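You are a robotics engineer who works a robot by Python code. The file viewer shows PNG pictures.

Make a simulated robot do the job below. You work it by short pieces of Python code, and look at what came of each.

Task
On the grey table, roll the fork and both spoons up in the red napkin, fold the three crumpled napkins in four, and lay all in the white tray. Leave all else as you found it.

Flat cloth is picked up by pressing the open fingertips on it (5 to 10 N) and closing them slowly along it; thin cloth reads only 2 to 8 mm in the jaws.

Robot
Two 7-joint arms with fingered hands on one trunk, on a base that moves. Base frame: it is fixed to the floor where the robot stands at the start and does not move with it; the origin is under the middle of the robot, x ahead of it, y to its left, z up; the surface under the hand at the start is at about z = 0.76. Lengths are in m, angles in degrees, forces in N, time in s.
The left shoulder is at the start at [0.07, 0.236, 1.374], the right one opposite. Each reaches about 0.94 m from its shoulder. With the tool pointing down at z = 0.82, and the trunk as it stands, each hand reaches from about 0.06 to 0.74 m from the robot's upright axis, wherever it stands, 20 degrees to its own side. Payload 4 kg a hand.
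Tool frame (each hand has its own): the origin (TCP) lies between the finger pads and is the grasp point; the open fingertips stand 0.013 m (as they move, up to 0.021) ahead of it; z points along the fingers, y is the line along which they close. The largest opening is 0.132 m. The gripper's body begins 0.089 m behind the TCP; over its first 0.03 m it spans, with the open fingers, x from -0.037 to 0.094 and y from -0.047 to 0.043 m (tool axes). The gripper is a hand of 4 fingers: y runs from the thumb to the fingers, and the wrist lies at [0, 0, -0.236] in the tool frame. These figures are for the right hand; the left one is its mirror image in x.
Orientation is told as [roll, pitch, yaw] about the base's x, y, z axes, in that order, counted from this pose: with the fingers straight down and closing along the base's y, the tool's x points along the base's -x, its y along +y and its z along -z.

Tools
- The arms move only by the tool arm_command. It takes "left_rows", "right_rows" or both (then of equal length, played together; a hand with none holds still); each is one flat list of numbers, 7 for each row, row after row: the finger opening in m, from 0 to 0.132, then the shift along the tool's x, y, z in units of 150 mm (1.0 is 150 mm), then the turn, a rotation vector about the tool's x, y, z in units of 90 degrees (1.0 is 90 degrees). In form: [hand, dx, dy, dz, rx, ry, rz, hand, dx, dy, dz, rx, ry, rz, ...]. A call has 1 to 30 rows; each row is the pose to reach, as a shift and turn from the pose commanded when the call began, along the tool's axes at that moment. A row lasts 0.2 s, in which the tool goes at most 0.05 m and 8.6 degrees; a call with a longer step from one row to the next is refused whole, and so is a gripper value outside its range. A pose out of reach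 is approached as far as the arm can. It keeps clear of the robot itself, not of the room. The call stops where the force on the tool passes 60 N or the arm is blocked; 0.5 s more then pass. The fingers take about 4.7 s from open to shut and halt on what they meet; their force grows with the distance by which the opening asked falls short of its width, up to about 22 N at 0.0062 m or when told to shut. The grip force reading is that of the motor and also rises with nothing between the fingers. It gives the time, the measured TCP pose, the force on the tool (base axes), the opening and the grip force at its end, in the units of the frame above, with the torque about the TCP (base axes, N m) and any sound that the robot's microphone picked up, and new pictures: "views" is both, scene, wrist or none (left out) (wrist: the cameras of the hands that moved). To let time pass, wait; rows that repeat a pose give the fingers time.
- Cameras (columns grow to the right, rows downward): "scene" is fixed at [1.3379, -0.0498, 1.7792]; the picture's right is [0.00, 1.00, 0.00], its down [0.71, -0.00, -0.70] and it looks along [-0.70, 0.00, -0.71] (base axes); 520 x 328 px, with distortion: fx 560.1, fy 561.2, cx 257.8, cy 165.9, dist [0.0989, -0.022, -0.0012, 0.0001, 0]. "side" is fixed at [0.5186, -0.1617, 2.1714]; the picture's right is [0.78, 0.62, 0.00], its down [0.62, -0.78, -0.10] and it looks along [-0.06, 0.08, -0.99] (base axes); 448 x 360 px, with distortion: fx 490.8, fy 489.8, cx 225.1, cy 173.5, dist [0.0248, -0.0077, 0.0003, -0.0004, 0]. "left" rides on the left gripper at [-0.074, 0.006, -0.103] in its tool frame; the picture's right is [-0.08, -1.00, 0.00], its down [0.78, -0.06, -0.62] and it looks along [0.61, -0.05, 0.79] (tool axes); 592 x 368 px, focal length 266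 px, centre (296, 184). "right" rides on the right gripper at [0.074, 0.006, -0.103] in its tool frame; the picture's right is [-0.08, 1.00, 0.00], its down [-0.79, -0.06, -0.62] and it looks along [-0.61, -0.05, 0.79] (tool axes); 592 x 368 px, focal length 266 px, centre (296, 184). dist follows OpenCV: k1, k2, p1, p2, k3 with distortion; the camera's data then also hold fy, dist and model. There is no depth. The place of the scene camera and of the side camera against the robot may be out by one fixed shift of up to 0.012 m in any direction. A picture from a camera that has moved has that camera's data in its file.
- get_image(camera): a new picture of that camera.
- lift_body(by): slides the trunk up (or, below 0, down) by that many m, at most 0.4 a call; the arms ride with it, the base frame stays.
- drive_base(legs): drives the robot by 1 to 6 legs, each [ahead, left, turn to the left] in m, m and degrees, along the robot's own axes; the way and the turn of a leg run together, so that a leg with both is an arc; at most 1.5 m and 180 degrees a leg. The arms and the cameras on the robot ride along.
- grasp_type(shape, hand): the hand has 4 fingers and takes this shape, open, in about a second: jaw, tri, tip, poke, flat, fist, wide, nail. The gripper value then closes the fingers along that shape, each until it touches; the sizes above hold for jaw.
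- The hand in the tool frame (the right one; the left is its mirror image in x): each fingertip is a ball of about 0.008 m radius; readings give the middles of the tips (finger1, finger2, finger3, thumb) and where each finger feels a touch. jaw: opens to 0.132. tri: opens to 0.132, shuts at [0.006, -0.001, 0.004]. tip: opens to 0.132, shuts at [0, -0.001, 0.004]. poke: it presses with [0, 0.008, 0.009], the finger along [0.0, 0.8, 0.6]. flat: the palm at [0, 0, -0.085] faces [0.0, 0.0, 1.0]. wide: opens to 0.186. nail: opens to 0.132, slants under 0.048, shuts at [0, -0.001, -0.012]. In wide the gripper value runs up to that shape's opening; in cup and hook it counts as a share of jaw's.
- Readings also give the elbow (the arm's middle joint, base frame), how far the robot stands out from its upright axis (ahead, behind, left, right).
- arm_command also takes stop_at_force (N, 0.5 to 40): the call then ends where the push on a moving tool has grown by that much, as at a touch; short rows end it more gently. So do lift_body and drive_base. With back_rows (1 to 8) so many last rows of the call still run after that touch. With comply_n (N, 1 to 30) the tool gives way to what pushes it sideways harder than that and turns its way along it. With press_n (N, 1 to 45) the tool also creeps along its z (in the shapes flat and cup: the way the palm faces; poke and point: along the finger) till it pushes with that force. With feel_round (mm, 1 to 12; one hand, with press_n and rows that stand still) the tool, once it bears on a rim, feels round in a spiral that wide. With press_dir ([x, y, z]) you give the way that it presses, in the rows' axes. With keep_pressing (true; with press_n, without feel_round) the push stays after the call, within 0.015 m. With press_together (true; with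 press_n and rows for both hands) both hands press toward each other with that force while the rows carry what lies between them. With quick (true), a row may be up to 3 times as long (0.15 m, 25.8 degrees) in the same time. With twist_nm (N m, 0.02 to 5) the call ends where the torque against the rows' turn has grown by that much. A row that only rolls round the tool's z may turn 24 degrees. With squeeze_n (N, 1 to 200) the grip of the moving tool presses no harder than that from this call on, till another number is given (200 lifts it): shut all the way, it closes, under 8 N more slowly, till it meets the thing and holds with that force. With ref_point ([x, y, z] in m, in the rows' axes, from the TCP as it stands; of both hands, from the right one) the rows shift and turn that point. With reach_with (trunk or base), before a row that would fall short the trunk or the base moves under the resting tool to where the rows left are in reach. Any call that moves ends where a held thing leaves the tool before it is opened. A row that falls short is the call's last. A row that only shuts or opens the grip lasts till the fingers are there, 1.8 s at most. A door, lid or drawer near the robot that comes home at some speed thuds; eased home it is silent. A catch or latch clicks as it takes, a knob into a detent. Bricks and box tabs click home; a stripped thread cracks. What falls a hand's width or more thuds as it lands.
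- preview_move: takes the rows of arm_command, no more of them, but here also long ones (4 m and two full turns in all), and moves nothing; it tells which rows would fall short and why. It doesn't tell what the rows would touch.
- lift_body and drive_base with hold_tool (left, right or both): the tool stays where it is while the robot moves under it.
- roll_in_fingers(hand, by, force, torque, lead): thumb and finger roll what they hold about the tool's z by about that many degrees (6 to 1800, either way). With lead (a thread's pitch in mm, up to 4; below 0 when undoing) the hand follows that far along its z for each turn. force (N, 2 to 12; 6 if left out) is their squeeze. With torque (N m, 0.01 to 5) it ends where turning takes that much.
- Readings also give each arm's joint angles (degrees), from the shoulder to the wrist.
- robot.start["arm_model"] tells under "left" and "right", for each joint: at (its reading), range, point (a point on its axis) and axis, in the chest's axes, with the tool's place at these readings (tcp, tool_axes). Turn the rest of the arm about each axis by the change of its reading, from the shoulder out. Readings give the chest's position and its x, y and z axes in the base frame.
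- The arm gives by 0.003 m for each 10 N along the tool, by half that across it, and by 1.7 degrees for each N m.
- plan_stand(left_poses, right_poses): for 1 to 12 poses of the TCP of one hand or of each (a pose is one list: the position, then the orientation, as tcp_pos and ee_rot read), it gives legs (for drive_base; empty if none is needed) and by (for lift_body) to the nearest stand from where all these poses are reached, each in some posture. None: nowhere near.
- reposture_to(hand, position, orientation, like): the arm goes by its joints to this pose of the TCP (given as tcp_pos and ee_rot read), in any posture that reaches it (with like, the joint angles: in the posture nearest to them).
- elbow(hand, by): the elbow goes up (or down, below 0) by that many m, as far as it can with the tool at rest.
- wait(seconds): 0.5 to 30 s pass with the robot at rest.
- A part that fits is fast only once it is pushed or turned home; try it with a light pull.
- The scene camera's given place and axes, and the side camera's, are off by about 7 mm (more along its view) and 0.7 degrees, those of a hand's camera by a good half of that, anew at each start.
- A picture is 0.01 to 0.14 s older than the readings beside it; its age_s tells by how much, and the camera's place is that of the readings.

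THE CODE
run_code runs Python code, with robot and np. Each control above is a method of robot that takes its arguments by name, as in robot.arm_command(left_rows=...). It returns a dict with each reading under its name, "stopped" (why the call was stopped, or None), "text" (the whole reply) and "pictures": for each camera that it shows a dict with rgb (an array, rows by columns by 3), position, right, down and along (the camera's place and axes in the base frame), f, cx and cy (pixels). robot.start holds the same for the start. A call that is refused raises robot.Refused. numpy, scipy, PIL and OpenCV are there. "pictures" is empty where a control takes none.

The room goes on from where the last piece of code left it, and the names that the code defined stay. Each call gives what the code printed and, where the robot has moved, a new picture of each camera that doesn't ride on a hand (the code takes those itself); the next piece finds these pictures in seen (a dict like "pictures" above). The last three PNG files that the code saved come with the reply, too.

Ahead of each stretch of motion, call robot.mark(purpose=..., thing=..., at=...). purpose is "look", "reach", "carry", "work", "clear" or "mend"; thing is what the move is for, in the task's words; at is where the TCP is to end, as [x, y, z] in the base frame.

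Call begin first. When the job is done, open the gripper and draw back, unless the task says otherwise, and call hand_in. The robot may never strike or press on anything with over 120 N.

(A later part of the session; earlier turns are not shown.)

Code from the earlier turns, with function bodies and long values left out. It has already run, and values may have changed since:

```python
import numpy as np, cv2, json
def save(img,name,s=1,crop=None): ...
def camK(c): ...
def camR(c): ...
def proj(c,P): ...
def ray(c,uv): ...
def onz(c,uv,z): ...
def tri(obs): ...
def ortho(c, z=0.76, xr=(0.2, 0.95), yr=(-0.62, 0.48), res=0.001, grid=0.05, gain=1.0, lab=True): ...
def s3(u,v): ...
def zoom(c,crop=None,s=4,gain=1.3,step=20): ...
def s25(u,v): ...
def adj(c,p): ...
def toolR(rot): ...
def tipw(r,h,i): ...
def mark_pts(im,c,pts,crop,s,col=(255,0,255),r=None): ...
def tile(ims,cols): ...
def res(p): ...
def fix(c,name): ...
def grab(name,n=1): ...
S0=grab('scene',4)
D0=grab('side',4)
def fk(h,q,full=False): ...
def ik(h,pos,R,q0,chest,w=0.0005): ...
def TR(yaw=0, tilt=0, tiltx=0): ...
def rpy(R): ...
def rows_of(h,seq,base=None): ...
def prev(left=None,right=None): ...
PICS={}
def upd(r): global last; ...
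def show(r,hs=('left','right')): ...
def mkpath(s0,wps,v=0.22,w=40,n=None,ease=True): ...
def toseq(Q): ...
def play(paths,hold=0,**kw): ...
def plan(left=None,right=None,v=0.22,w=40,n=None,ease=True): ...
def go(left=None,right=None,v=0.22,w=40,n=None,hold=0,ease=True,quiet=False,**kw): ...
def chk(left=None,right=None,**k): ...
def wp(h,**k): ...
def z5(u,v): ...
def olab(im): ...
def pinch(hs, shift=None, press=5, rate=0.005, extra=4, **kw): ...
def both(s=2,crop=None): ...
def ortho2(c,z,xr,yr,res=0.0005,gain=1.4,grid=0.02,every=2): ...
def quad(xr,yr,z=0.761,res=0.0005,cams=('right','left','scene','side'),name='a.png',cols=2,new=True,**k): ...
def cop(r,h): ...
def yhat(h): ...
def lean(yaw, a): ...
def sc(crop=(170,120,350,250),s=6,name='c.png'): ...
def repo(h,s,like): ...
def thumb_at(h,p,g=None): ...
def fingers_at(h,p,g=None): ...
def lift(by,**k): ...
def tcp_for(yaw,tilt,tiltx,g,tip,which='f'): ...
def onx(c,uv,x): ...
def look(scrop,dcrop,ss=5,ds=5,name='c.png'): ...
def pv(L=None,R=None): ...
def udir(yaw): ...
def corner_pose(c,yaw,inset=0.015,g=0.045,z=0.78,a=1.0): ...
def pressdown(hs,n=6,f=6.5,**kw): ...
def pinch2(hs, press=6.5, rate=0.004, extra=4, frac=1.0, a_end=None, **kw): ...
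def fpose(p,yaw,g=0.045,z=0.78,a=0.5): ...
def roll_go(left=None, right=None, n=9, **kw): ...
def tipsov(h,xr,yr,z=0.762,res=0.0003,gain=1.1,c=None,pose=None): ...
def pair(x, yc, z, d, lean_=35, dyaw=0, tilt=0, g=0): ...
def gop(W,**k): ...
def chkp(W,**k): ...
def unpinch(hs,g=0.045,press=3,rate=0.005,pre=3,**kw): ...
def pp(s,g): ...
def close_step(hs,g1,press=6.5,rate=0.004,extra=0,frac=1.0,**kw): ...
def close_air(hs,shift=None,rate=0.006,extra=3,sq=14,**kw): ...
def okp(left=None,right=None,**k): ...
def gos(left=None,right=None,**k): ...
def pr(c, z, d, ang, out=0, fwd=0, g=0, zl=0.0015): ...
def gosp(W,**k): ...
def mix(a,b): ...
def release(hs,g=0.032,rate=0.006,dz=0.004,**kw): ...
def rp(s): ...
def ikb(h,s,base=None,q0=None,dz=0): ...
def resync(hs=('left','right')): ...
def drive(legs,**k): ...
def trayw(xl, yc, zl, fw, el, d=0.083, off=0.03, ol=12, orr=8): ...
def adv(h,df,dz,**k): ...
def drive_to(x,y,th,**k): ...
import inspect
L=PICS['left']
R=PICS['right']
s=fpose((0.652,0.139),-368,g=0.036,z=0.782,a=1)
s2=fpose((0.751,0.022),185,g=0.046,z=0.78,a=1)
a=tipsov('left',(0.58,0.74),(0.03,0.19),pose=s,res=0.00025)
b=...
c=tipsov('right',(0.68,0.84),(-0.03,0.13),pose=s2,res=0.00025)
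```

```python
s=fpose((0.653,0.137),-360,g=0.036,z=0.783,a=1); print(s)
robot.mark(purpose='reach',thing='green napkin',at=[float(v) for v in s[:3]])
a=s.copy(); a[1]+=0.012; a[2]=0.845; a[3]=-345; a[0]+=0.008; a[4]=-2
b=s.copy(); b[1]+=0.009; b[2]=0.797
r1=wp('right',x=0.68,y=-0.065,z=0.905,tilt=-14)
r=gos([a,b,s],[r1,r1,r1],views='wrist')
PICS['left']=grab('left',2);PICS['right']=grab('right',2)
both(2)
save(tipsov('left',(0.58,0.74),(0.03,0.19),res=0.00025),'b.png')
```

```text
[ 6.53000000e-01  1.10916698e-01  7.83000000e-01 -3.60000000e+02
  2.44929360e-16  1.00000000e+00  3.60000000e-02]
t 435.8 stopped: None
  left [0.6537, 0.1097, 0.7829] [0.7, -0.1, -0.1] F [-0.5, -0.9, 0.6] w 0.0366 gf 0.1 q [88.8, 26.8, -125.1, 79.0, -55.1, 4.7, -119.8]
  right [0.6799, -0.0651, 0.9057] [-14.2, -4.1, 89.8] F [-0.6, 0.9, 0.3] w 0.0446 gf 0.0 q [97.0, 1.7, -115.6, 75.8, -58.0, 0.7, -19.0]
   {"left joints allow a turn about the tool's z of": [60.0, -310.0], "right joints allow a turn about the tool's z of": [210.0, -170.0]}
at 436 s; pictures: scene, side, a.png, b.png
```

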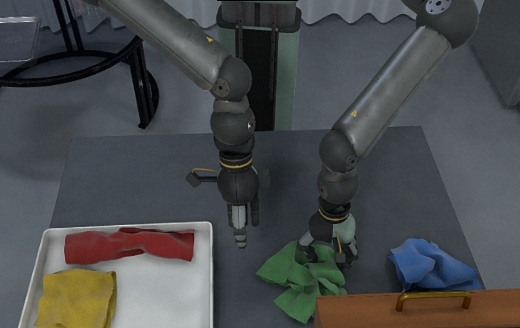

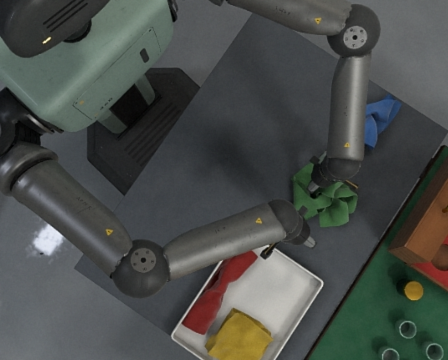

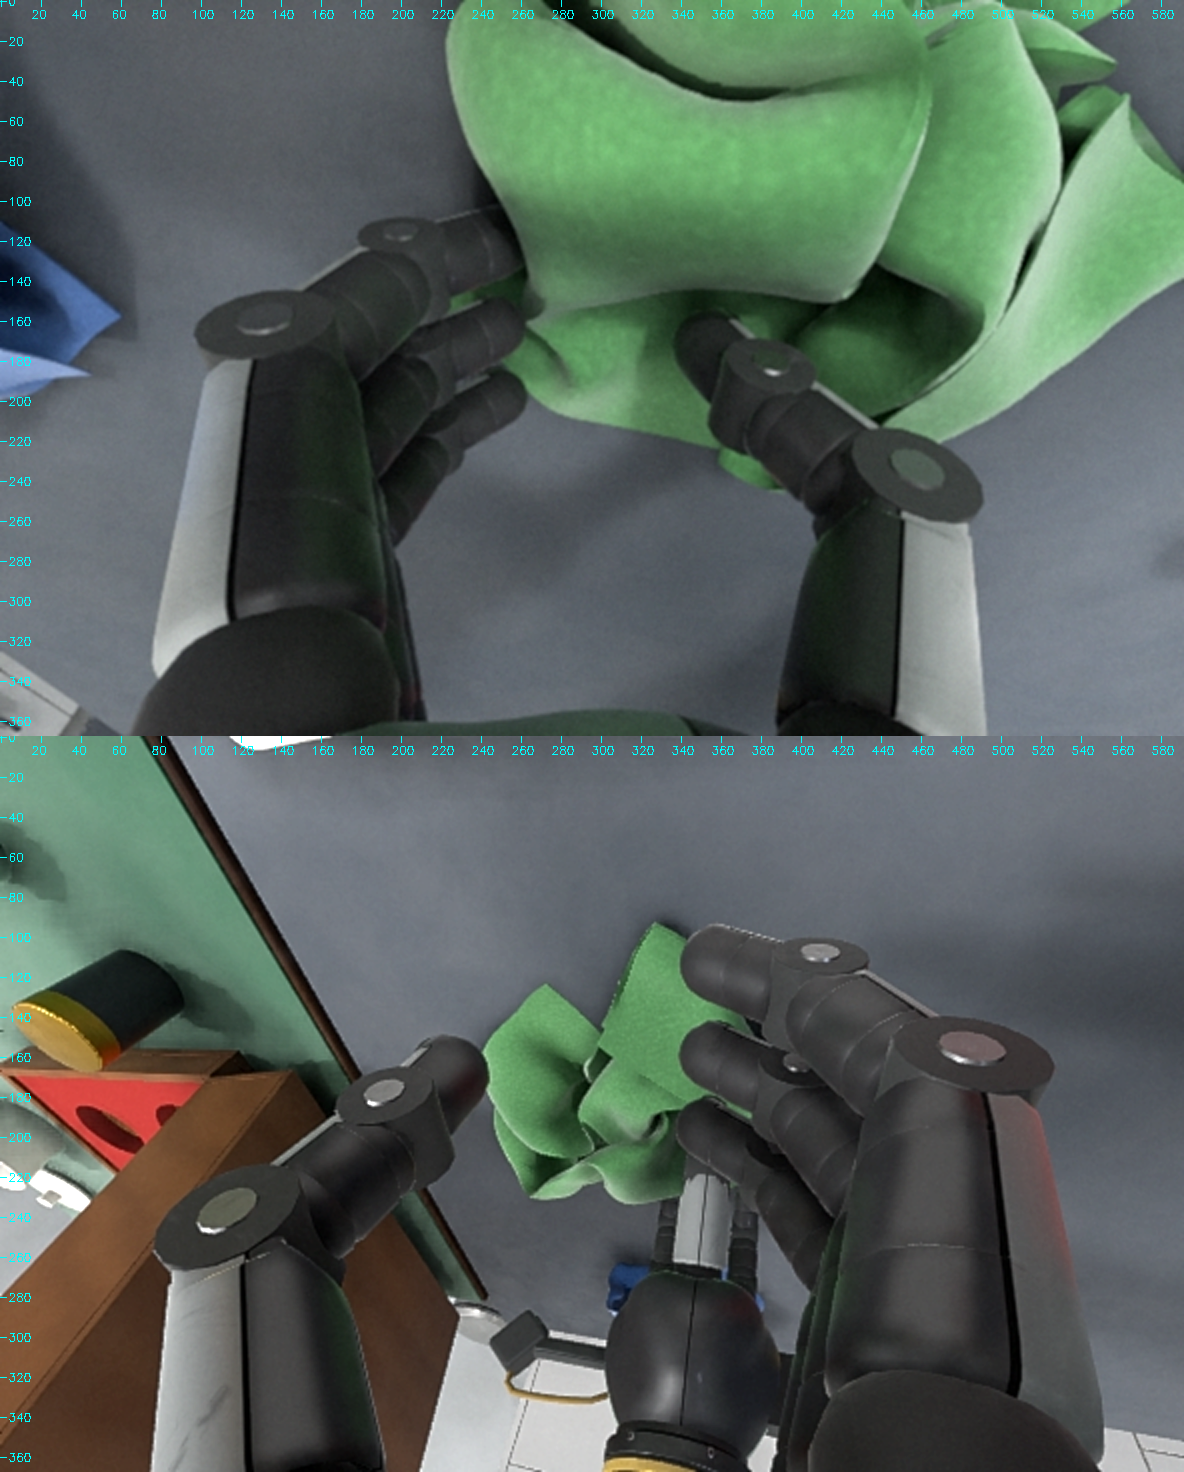

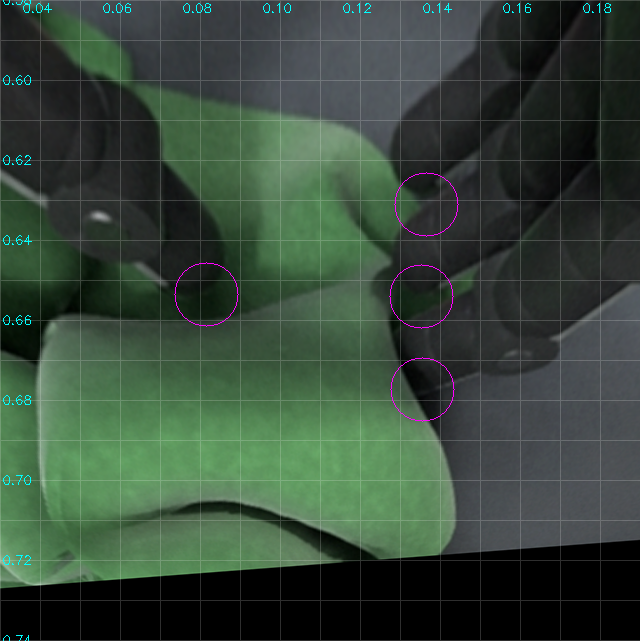

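```python
PB1=PICS['left']
r=pressdown(['left'],5,7)
r=close_step(['left'],0,press=7,extra=4)
PICS['left']=grab('left',2);PICS['right']=grab('right',2)
both(2)
```

```text
t 437.3 stopped: None
  left [0.6544, 0.1088, 0.7754] [0.8, 0.0, -0.1] F [-1.5, -1.3, 8.0] w 0.036 gf 0.0 q [87.8, 26.0, -125.4, 77.5, -54.5, 4.8, -120.2]
   {'left_mean force': [-0.77, -1.09, 3.84], 'right_mean force': [-0.45, 0.92, 0.18], "left joints allow a turn about the tool's z of": [60.0, -310.0]}
left z 0.774 w 0.0054 gf 12.4 F [0.3 0.4 5.6] Fy_tool 0.4 cop [-0.005  0.042] touch [] tipz [0.0028, 0.004, 0.0032, 0.0006]
None []
at 440 s; pictures: scene, side, a.png
```

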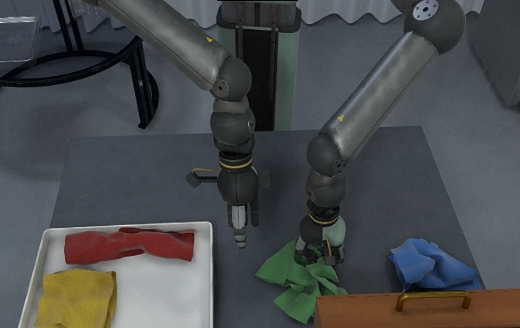

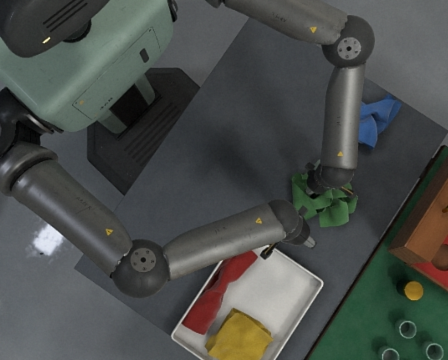

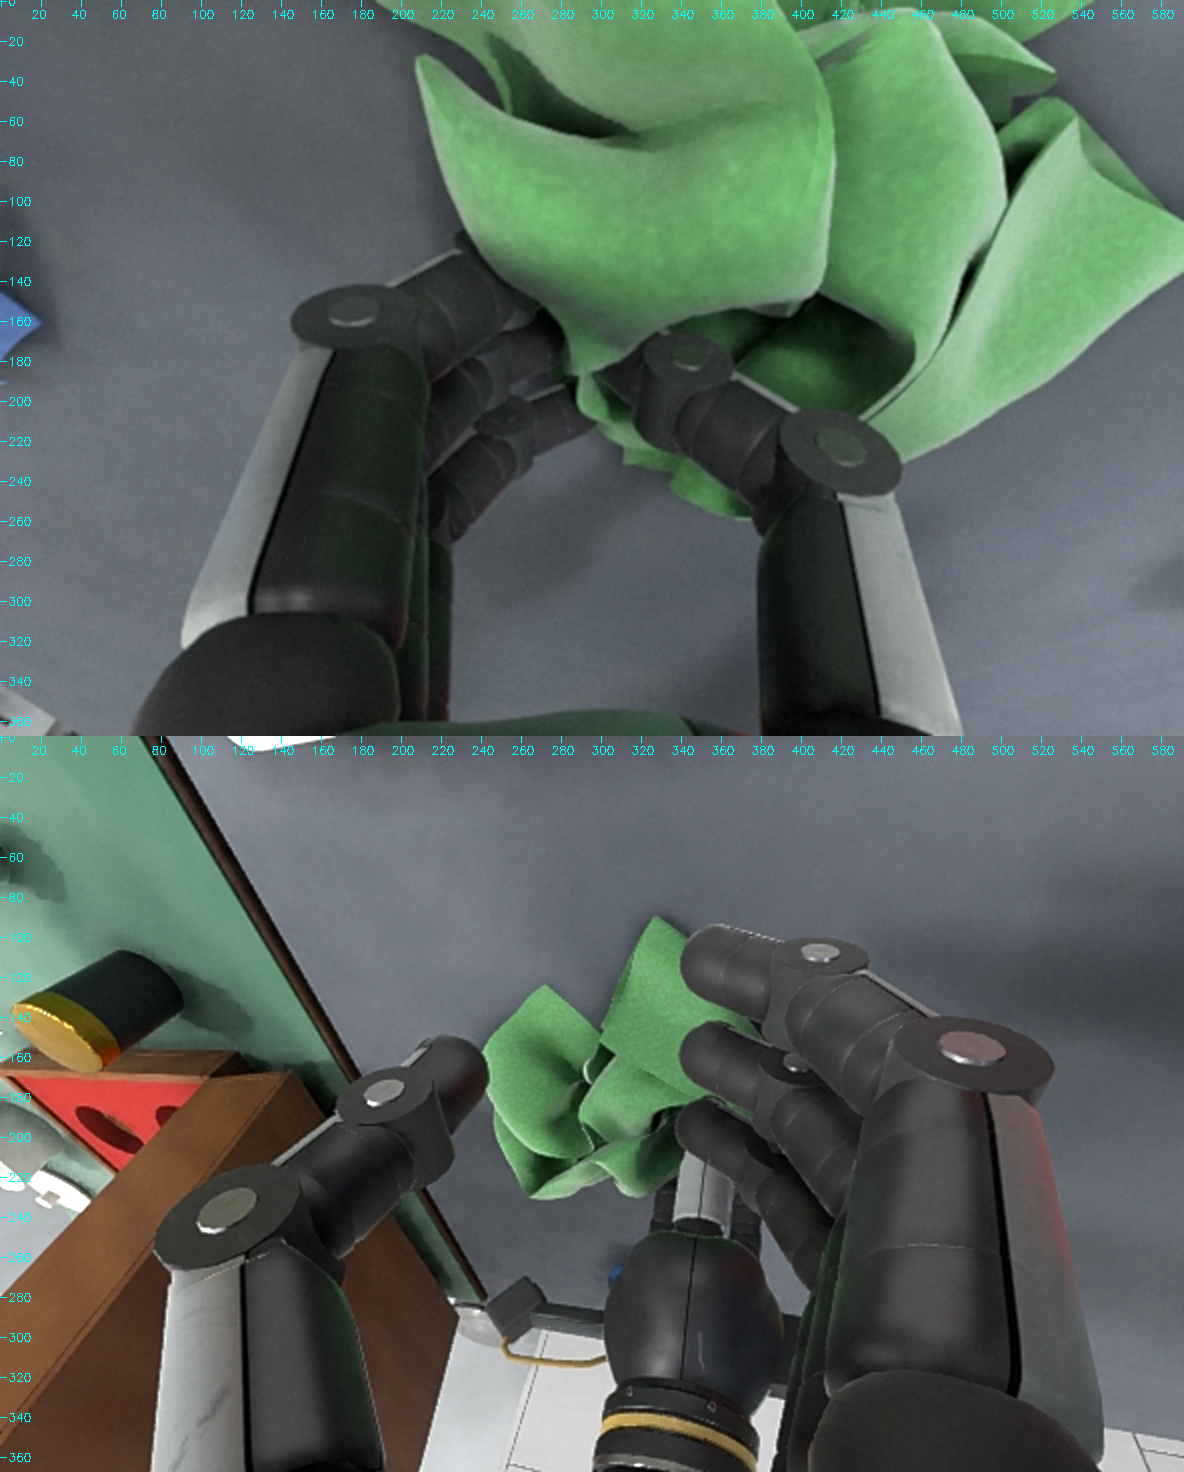

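```python
robot.mark(purpose='work',thing='green napkin',at=[0.575,0.15,0.87])
r=gos([wp('left',dz=0.03,dy=0.005,dx=-0.005),wp('left',x=0.575,y=0.15,z=0.87,yaw=-345,tiltx=-8)],None,v=0.15)
PICS['left']=grab('left',2);PICS['right']=grab('right',2)
both(2)
look((230,170,400,328),(250,110,400,260),5,5)
```

```text
t 442.1 stopped: None
  left [0.5749, 0.1487, 0.8668] [-8.1, 2.1, 14.7] F [-0.4, -1.5, 0.3] w 0.0046 gf 12.0 q [96.9, 50.8, -119.3, 107.5, -58.4, 1.0, -104.3]
   {"left joints allow a turn about the tool's z of": [70.0, -280.0]}
at 442 s; pictures: scene, side, a.png, c.png
```

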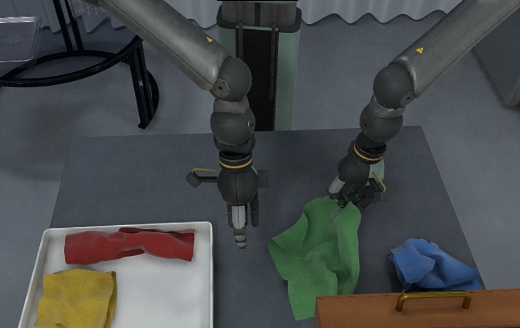

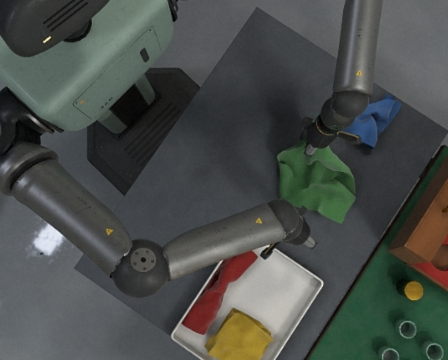

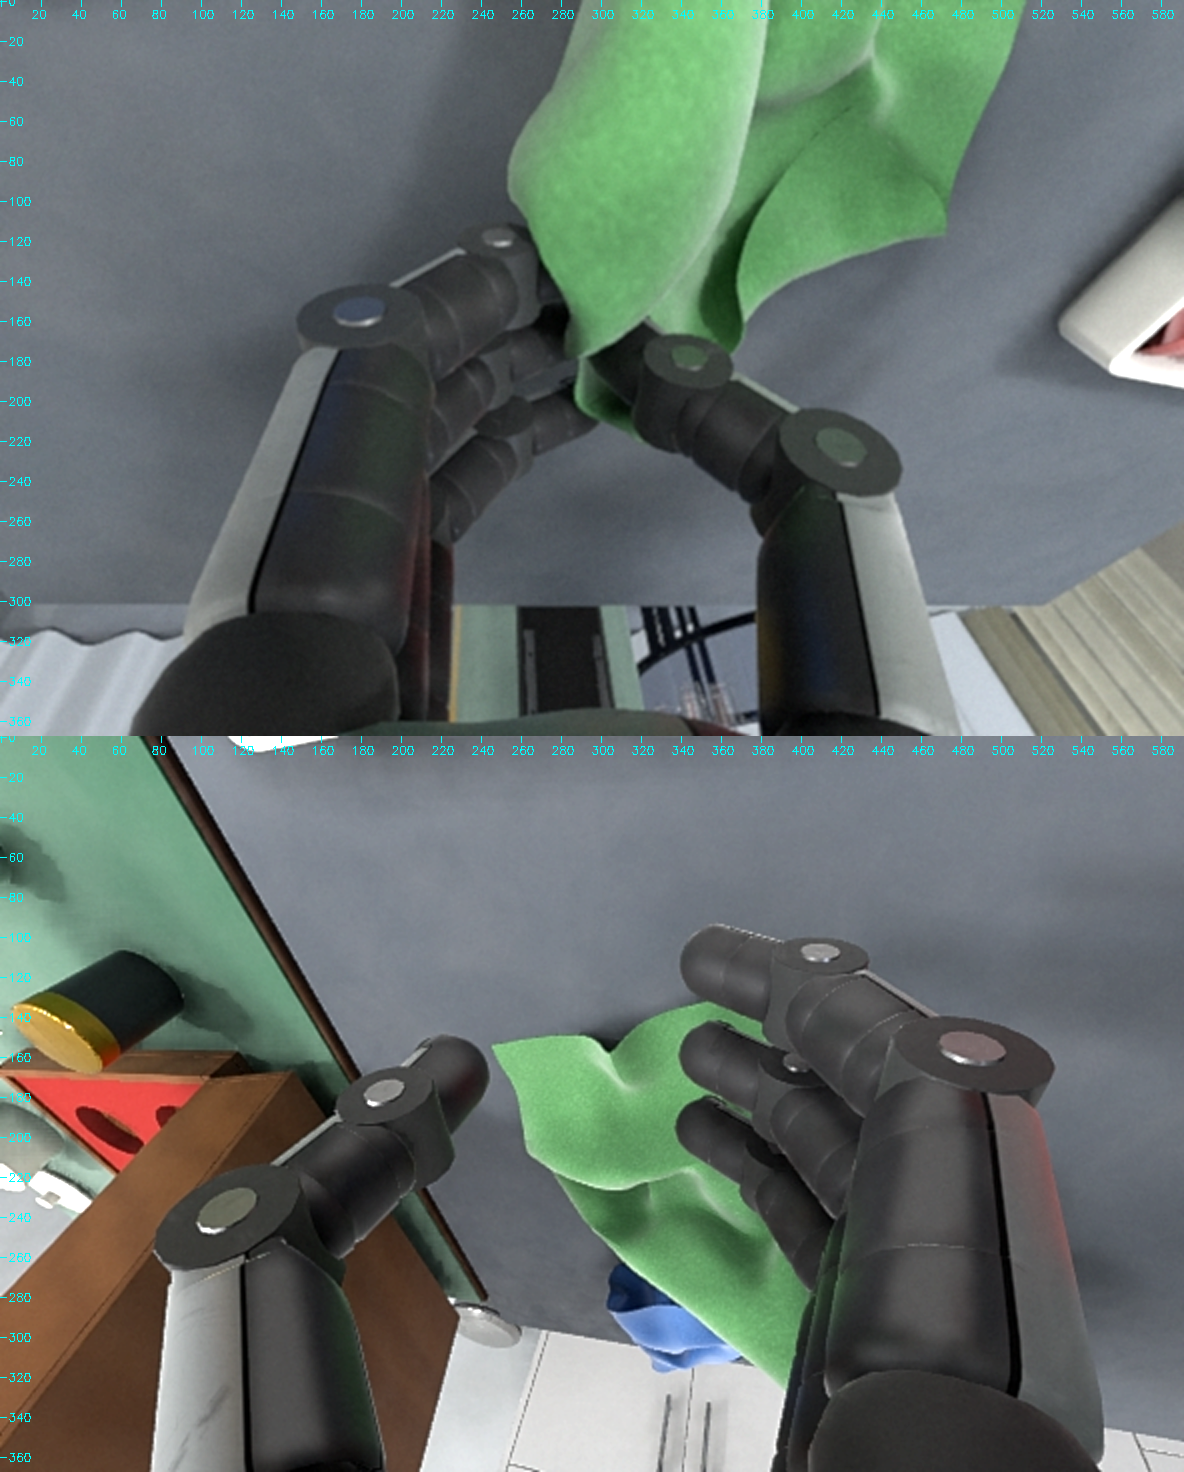

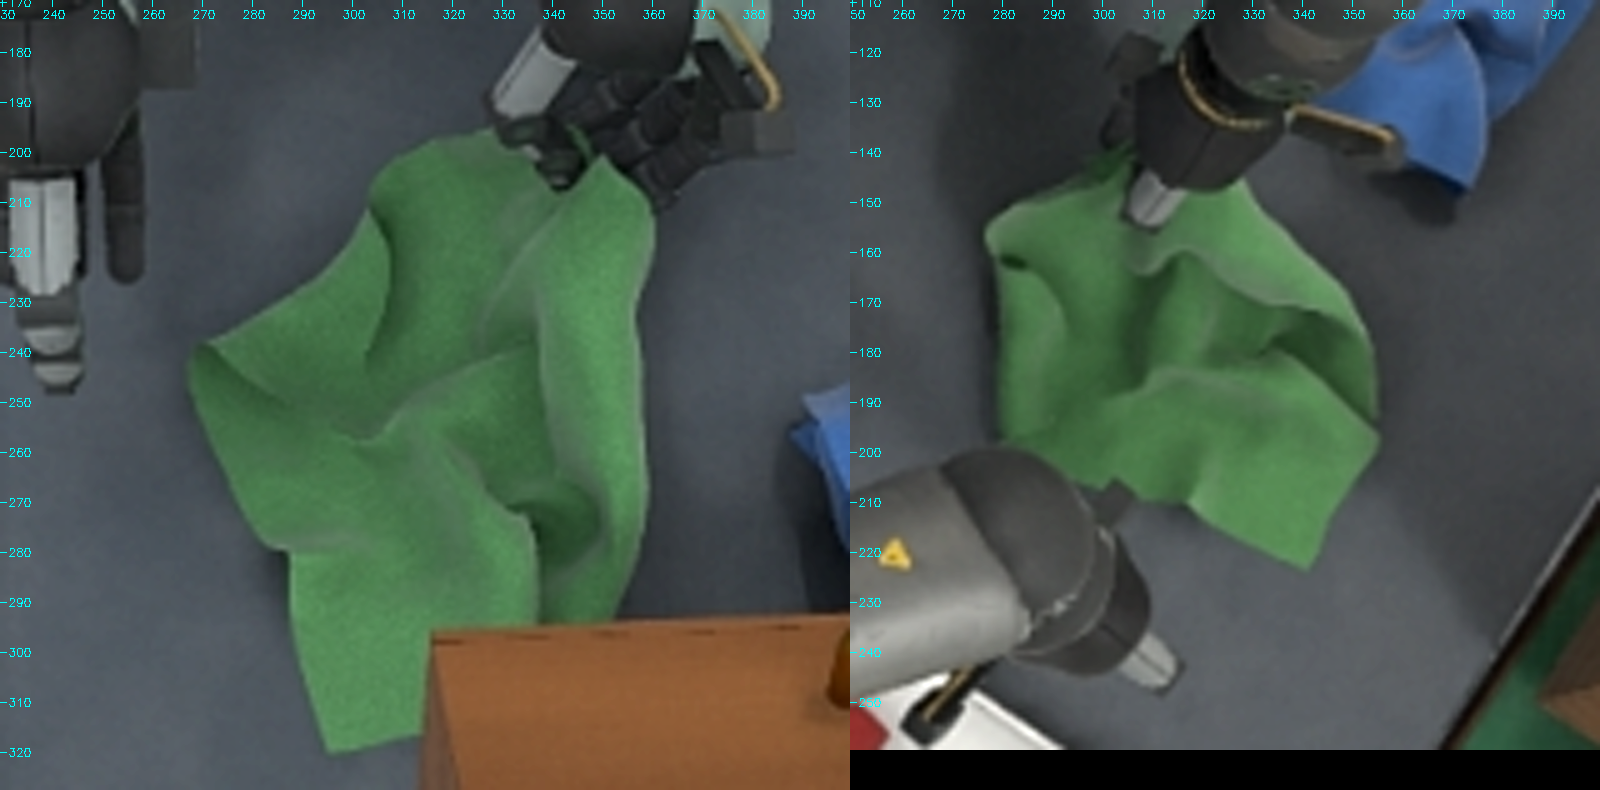

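```python
robot.mark(purpose='work',thing='green napkin',at=[0.485,0.255,0.885])
r=gos([wp('left',x=0.485,y=0.255,z=0.885,yaw=-315,tiltx=-10,tilt=-4)],[wp('right',x=0.60,y=-0.05,z=0.905,tilt=-6)],v=0.15)
PICS['left']=grab('left',2);PICS['right']=grab('right',2)
both(2)
look((250,130,430,300),(230,70,390,240),5,5)
```

```text
t 443.9 stopped: None
  left [0.4844, 0.2554, 0.8855] [-9.8, 4.2, 44.9] F [-0.2, -1.5, 0.3] w 0.0045 gf 12.5 q [101.4, 80.1, -121.2, 125.5, -62.2, -6.5, -86.8]
  right [0.5996, -0.0505, 0.9045] [-5.9, -3.8, 90.1] F [-0.4, 0.5, 0.3] w 0.0446 gf 0.1 q [96.9, 3.0, -112.1, 85.5, -63.6, 3.5, -12.7]
   {"left joints allow a turn about the tool's z of": [80.0, -260.0], "right joints allow a turn about the tool's z of": [190.0, -180.0]}
at 444 s; pictures: scene, side, a.png, c.png
```

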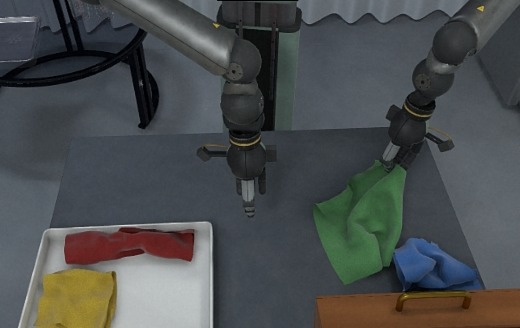

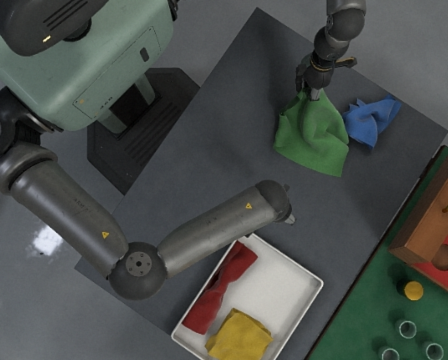

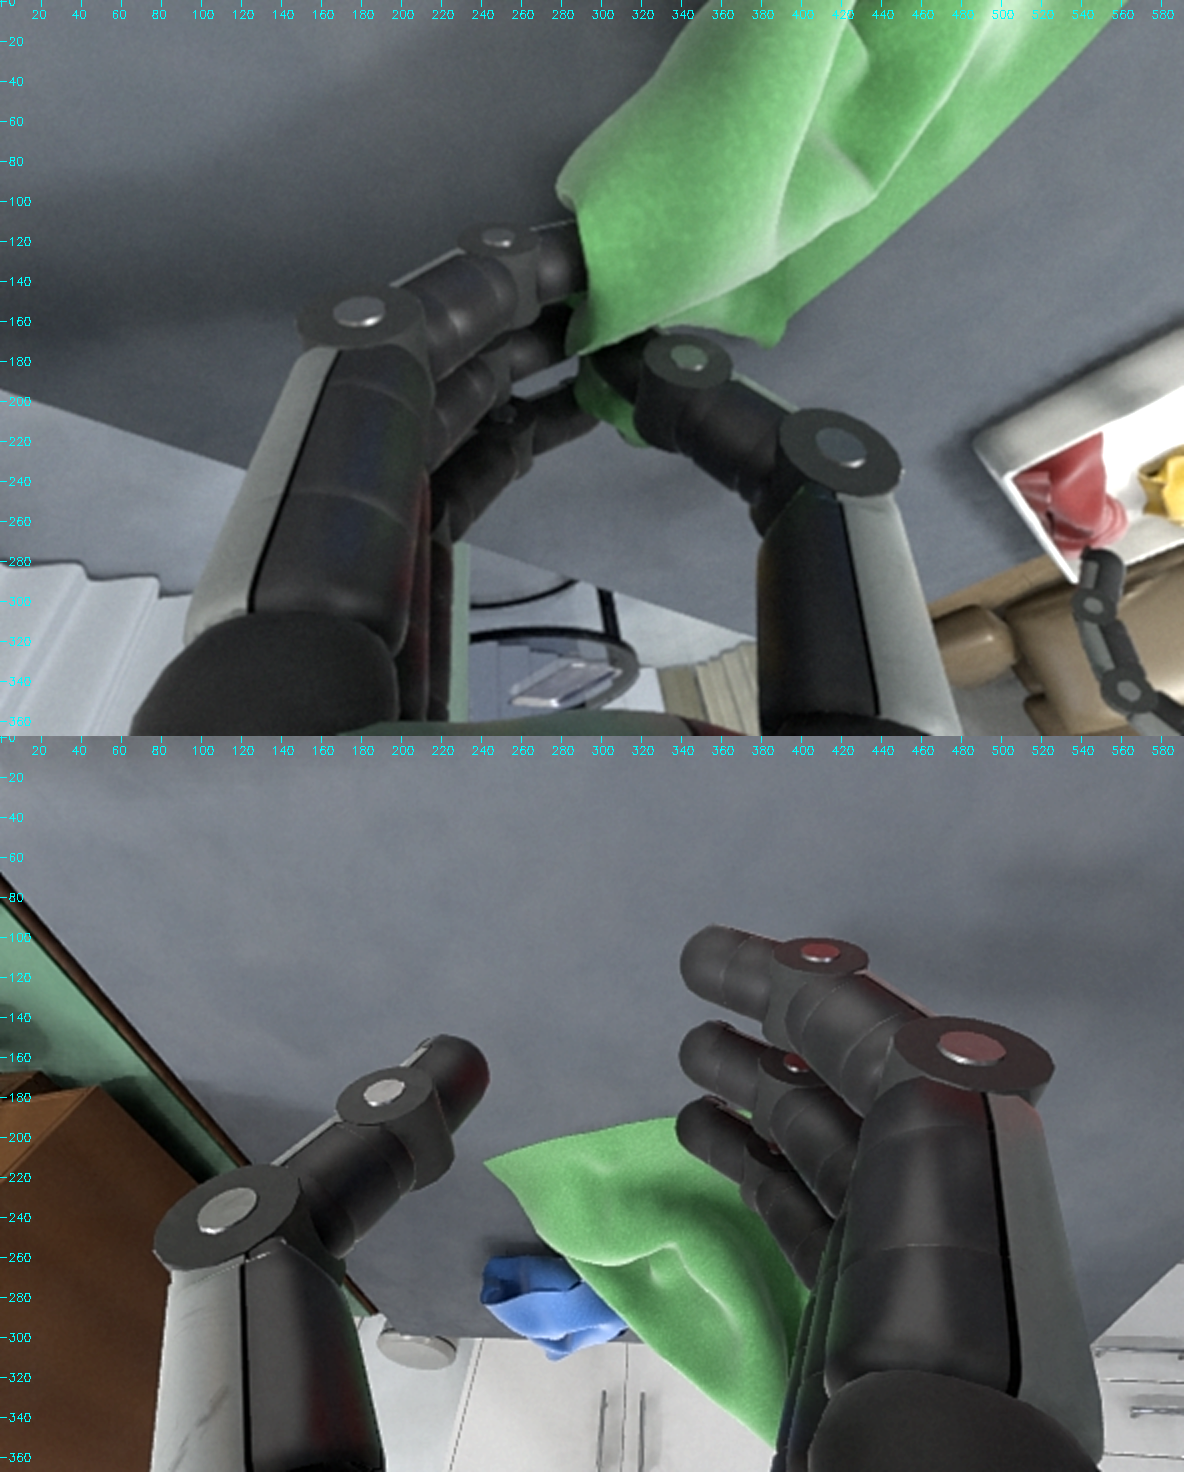

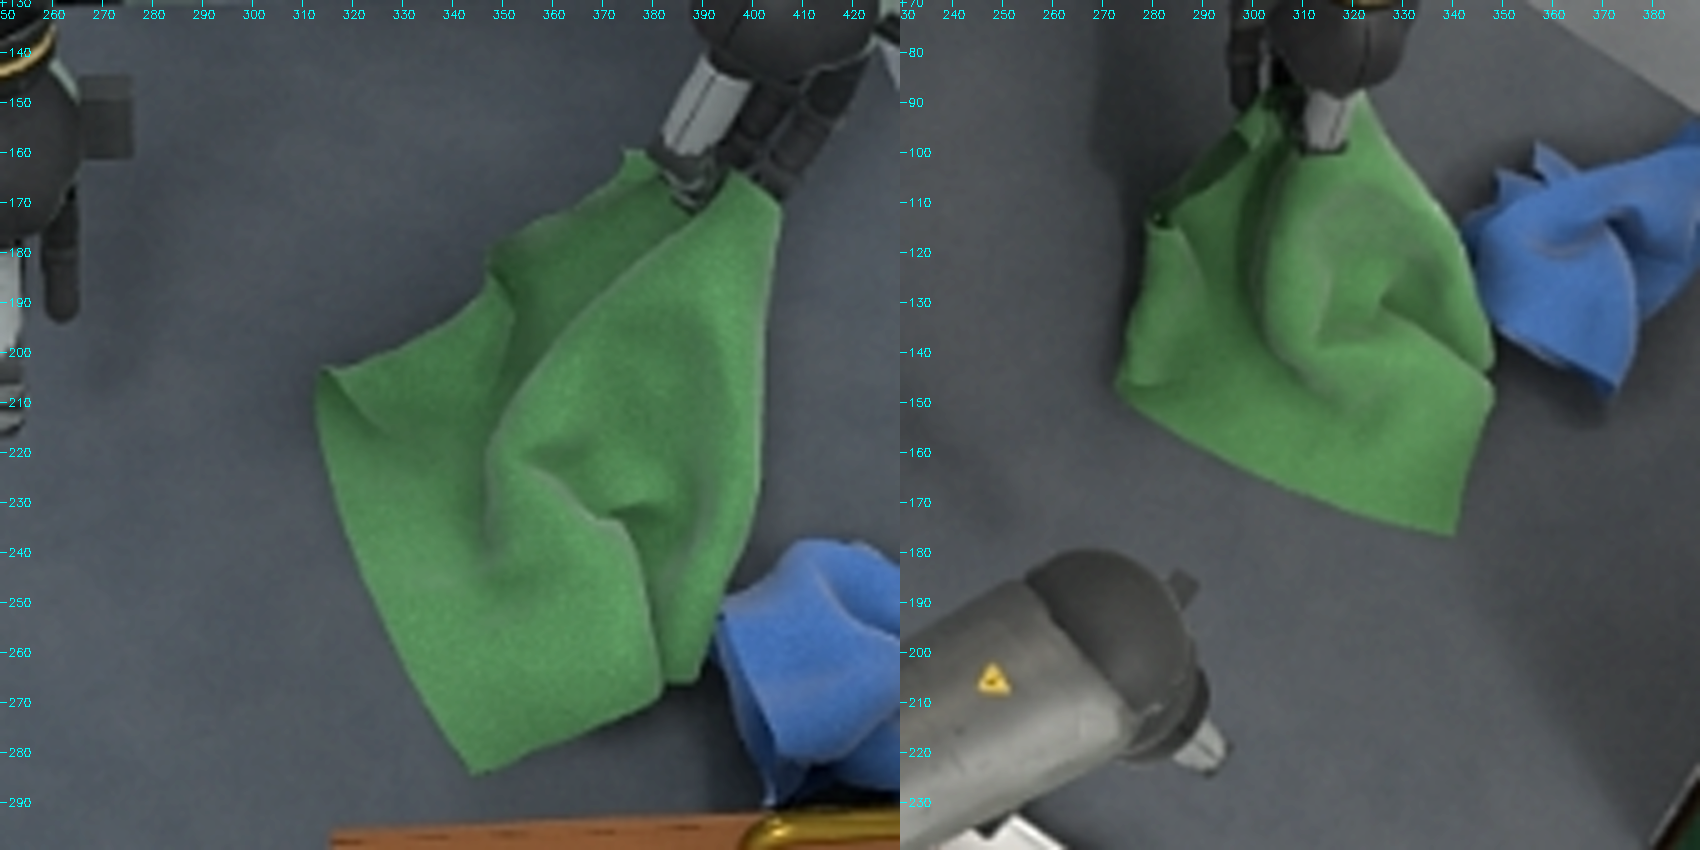

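```python
S=PICS['scene'];D=PICS['side']
for a,b in [((315,204),(276,146)),((313,209),(273,148)),((344,284),(340,176)),((350,187),(281,115)),((375,160),(298,93)),((382,267),(348,149))]:
    p,e=tri([(S,a),(D,b)]); print(p.round(3),np.round(e,4))
quad((0.44,0.76),(0.02,0.34),z=0.765,res=0.0005,cams=('scene','side'),new=False)
```

```text
[0.504 0.097 0.782] [0.0019 0.0019]
[0.501 0.092 0.759] [0.0003 0.0003]
[0.702 0.144 0.76 ] [0.0015 0.0015]
[0.461 0.177 0.793] [0.0012 0.0012]
[0.465 0.224 0.889] [0.0034 0.0034]
[0.672 0.221 0.778] [0.0024 0.0024]
at 444 s; pictures: a.png
```

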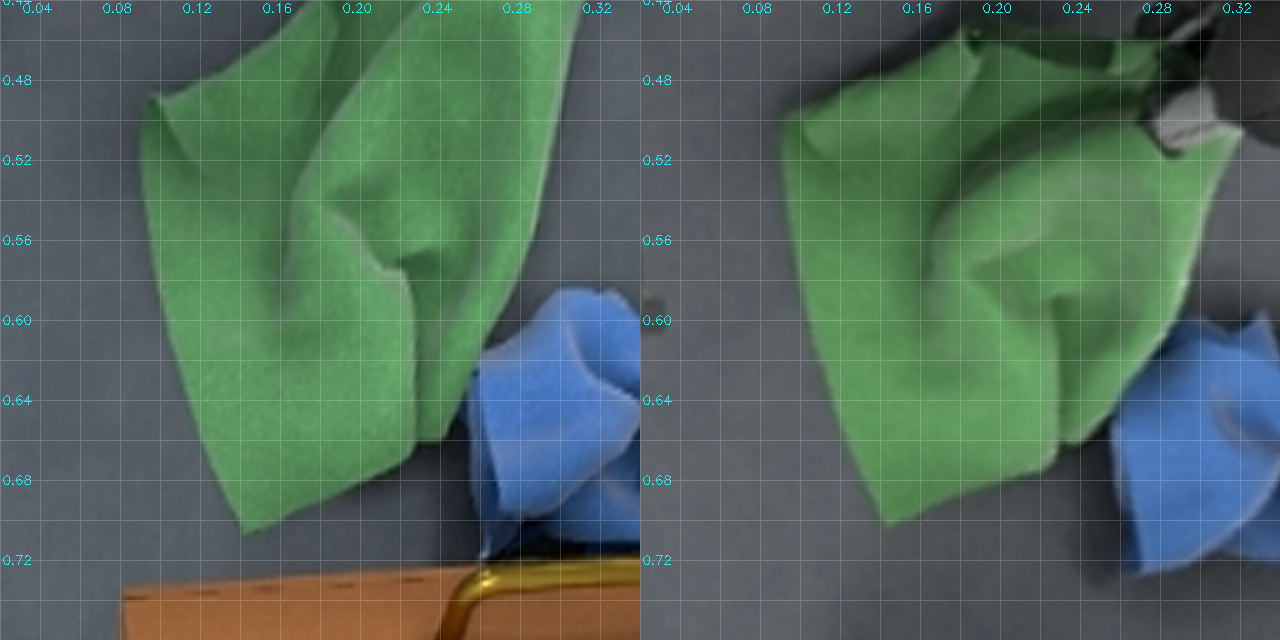

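```python
robot.mark(purpose='reach',thing='green napkin',at=[0.495,0.06,0.825])
r=gos(None,[wp('right',x=0.495,y=0.06,z=0.825,yaw=75,tilt=-12,tiltx=20,g=0.05)])
PICS['left']=grab('left',2);PICS['right']=grab('right',3)
save(zoom(PICS['right'],None,3,1.2),'a.png')
```

```text
t 446.1 stopped: None
  right [0.4952, 0.0605, 0.8251] [-6.0, -22.5, 74.1] F [-0.5, 0.9, 0.8] w 0.0486 gf 0.0 q [80.8, 2.6, -111.7, 98.9, -47.7, -23.5, 10.0]
   {"right joints allow a turn about the tool's z of": [190.0, -210.0]}
at 446 s; pictures: scene, side, a.png
```

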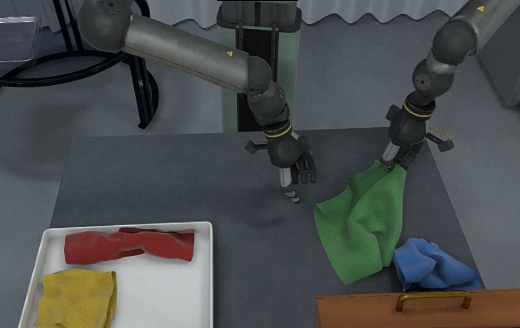

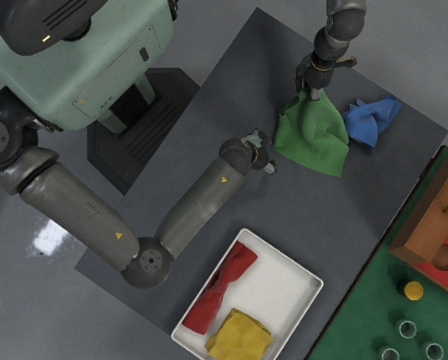

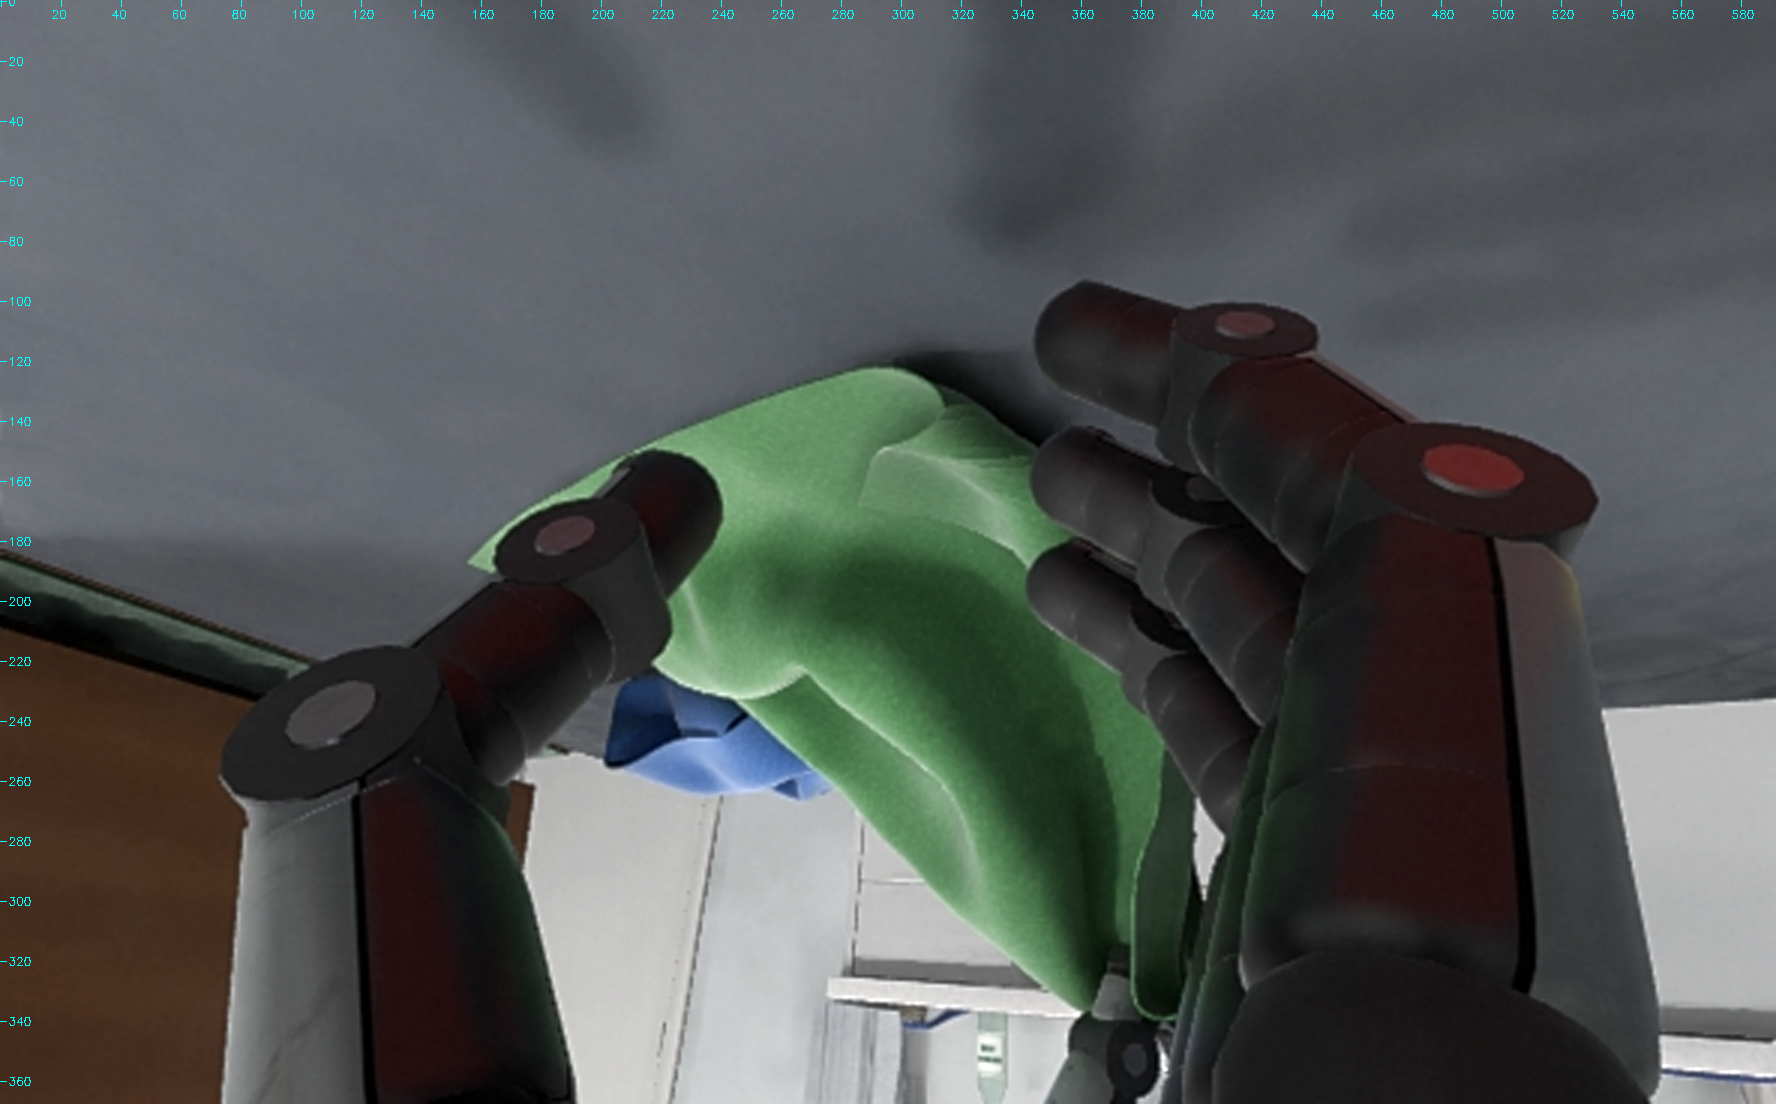

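```python
R=PICS['right']=grab('right',6)
save(zoom(R,(250,105,400,225),10,1.15,10),'a.png')
PICS['scene']=grab('scene',8);PICS['side']=grab('side',8)
S=PICS['scene'];D=PICS['side']
a=zoom(S,(305,165,365,235),12,1.9,10); b=zoom(D,(262,95,322,165),12,1.9,10)
for px in [(286,168),(292,150),(313,135),(340,183),(320,136)]:
    P=np.array([onz(R,px,z)[0] for z in (0.765,0.78,0.795)])
    print(px,P.round(3).tolist())
    for im,c,o in((a,S,(305,165)),(b,D,(262,95))):
        uv=proj(c,P-np.array([0.005,0,0]))
        for k,u in enumerate(uv): cv2.circle(im,(int((u[0]-o[0]+.5)*12),int((u[1]-o[1]+.5)*12)),3,[(255,0,0),(255,255,0),(255,0,255)][k],-1)
save(np.hstack([a,b]),'b.png')
```

```text
(286, 168) [[0.541, 0.139, 0.765], [0.53, 0.118, 0.78], [0.519, 0.096, 0.795]]
(292, 150) [[0.526, 0.116, 0.765], [0.517, 0.097, 0.78], [0.507, 0.079, 0.795]]
(313, 135) [[0.504, 0.103, 0.765], [0.497, 0.086, 0.78], [0.491, 0.069, 0.795]]
(340, 183) [[0.502, 0.177, 0.765], [0.496, 0.152, 0.78], [0.49, 0.126, 0.795]]
(320, 136) [[0.499, 0.106, 0.765], [0.493, 0.089, 0.78], [0.487, 0.071, 0.795]]
at 446 s; pictures: a.png, b.png
```

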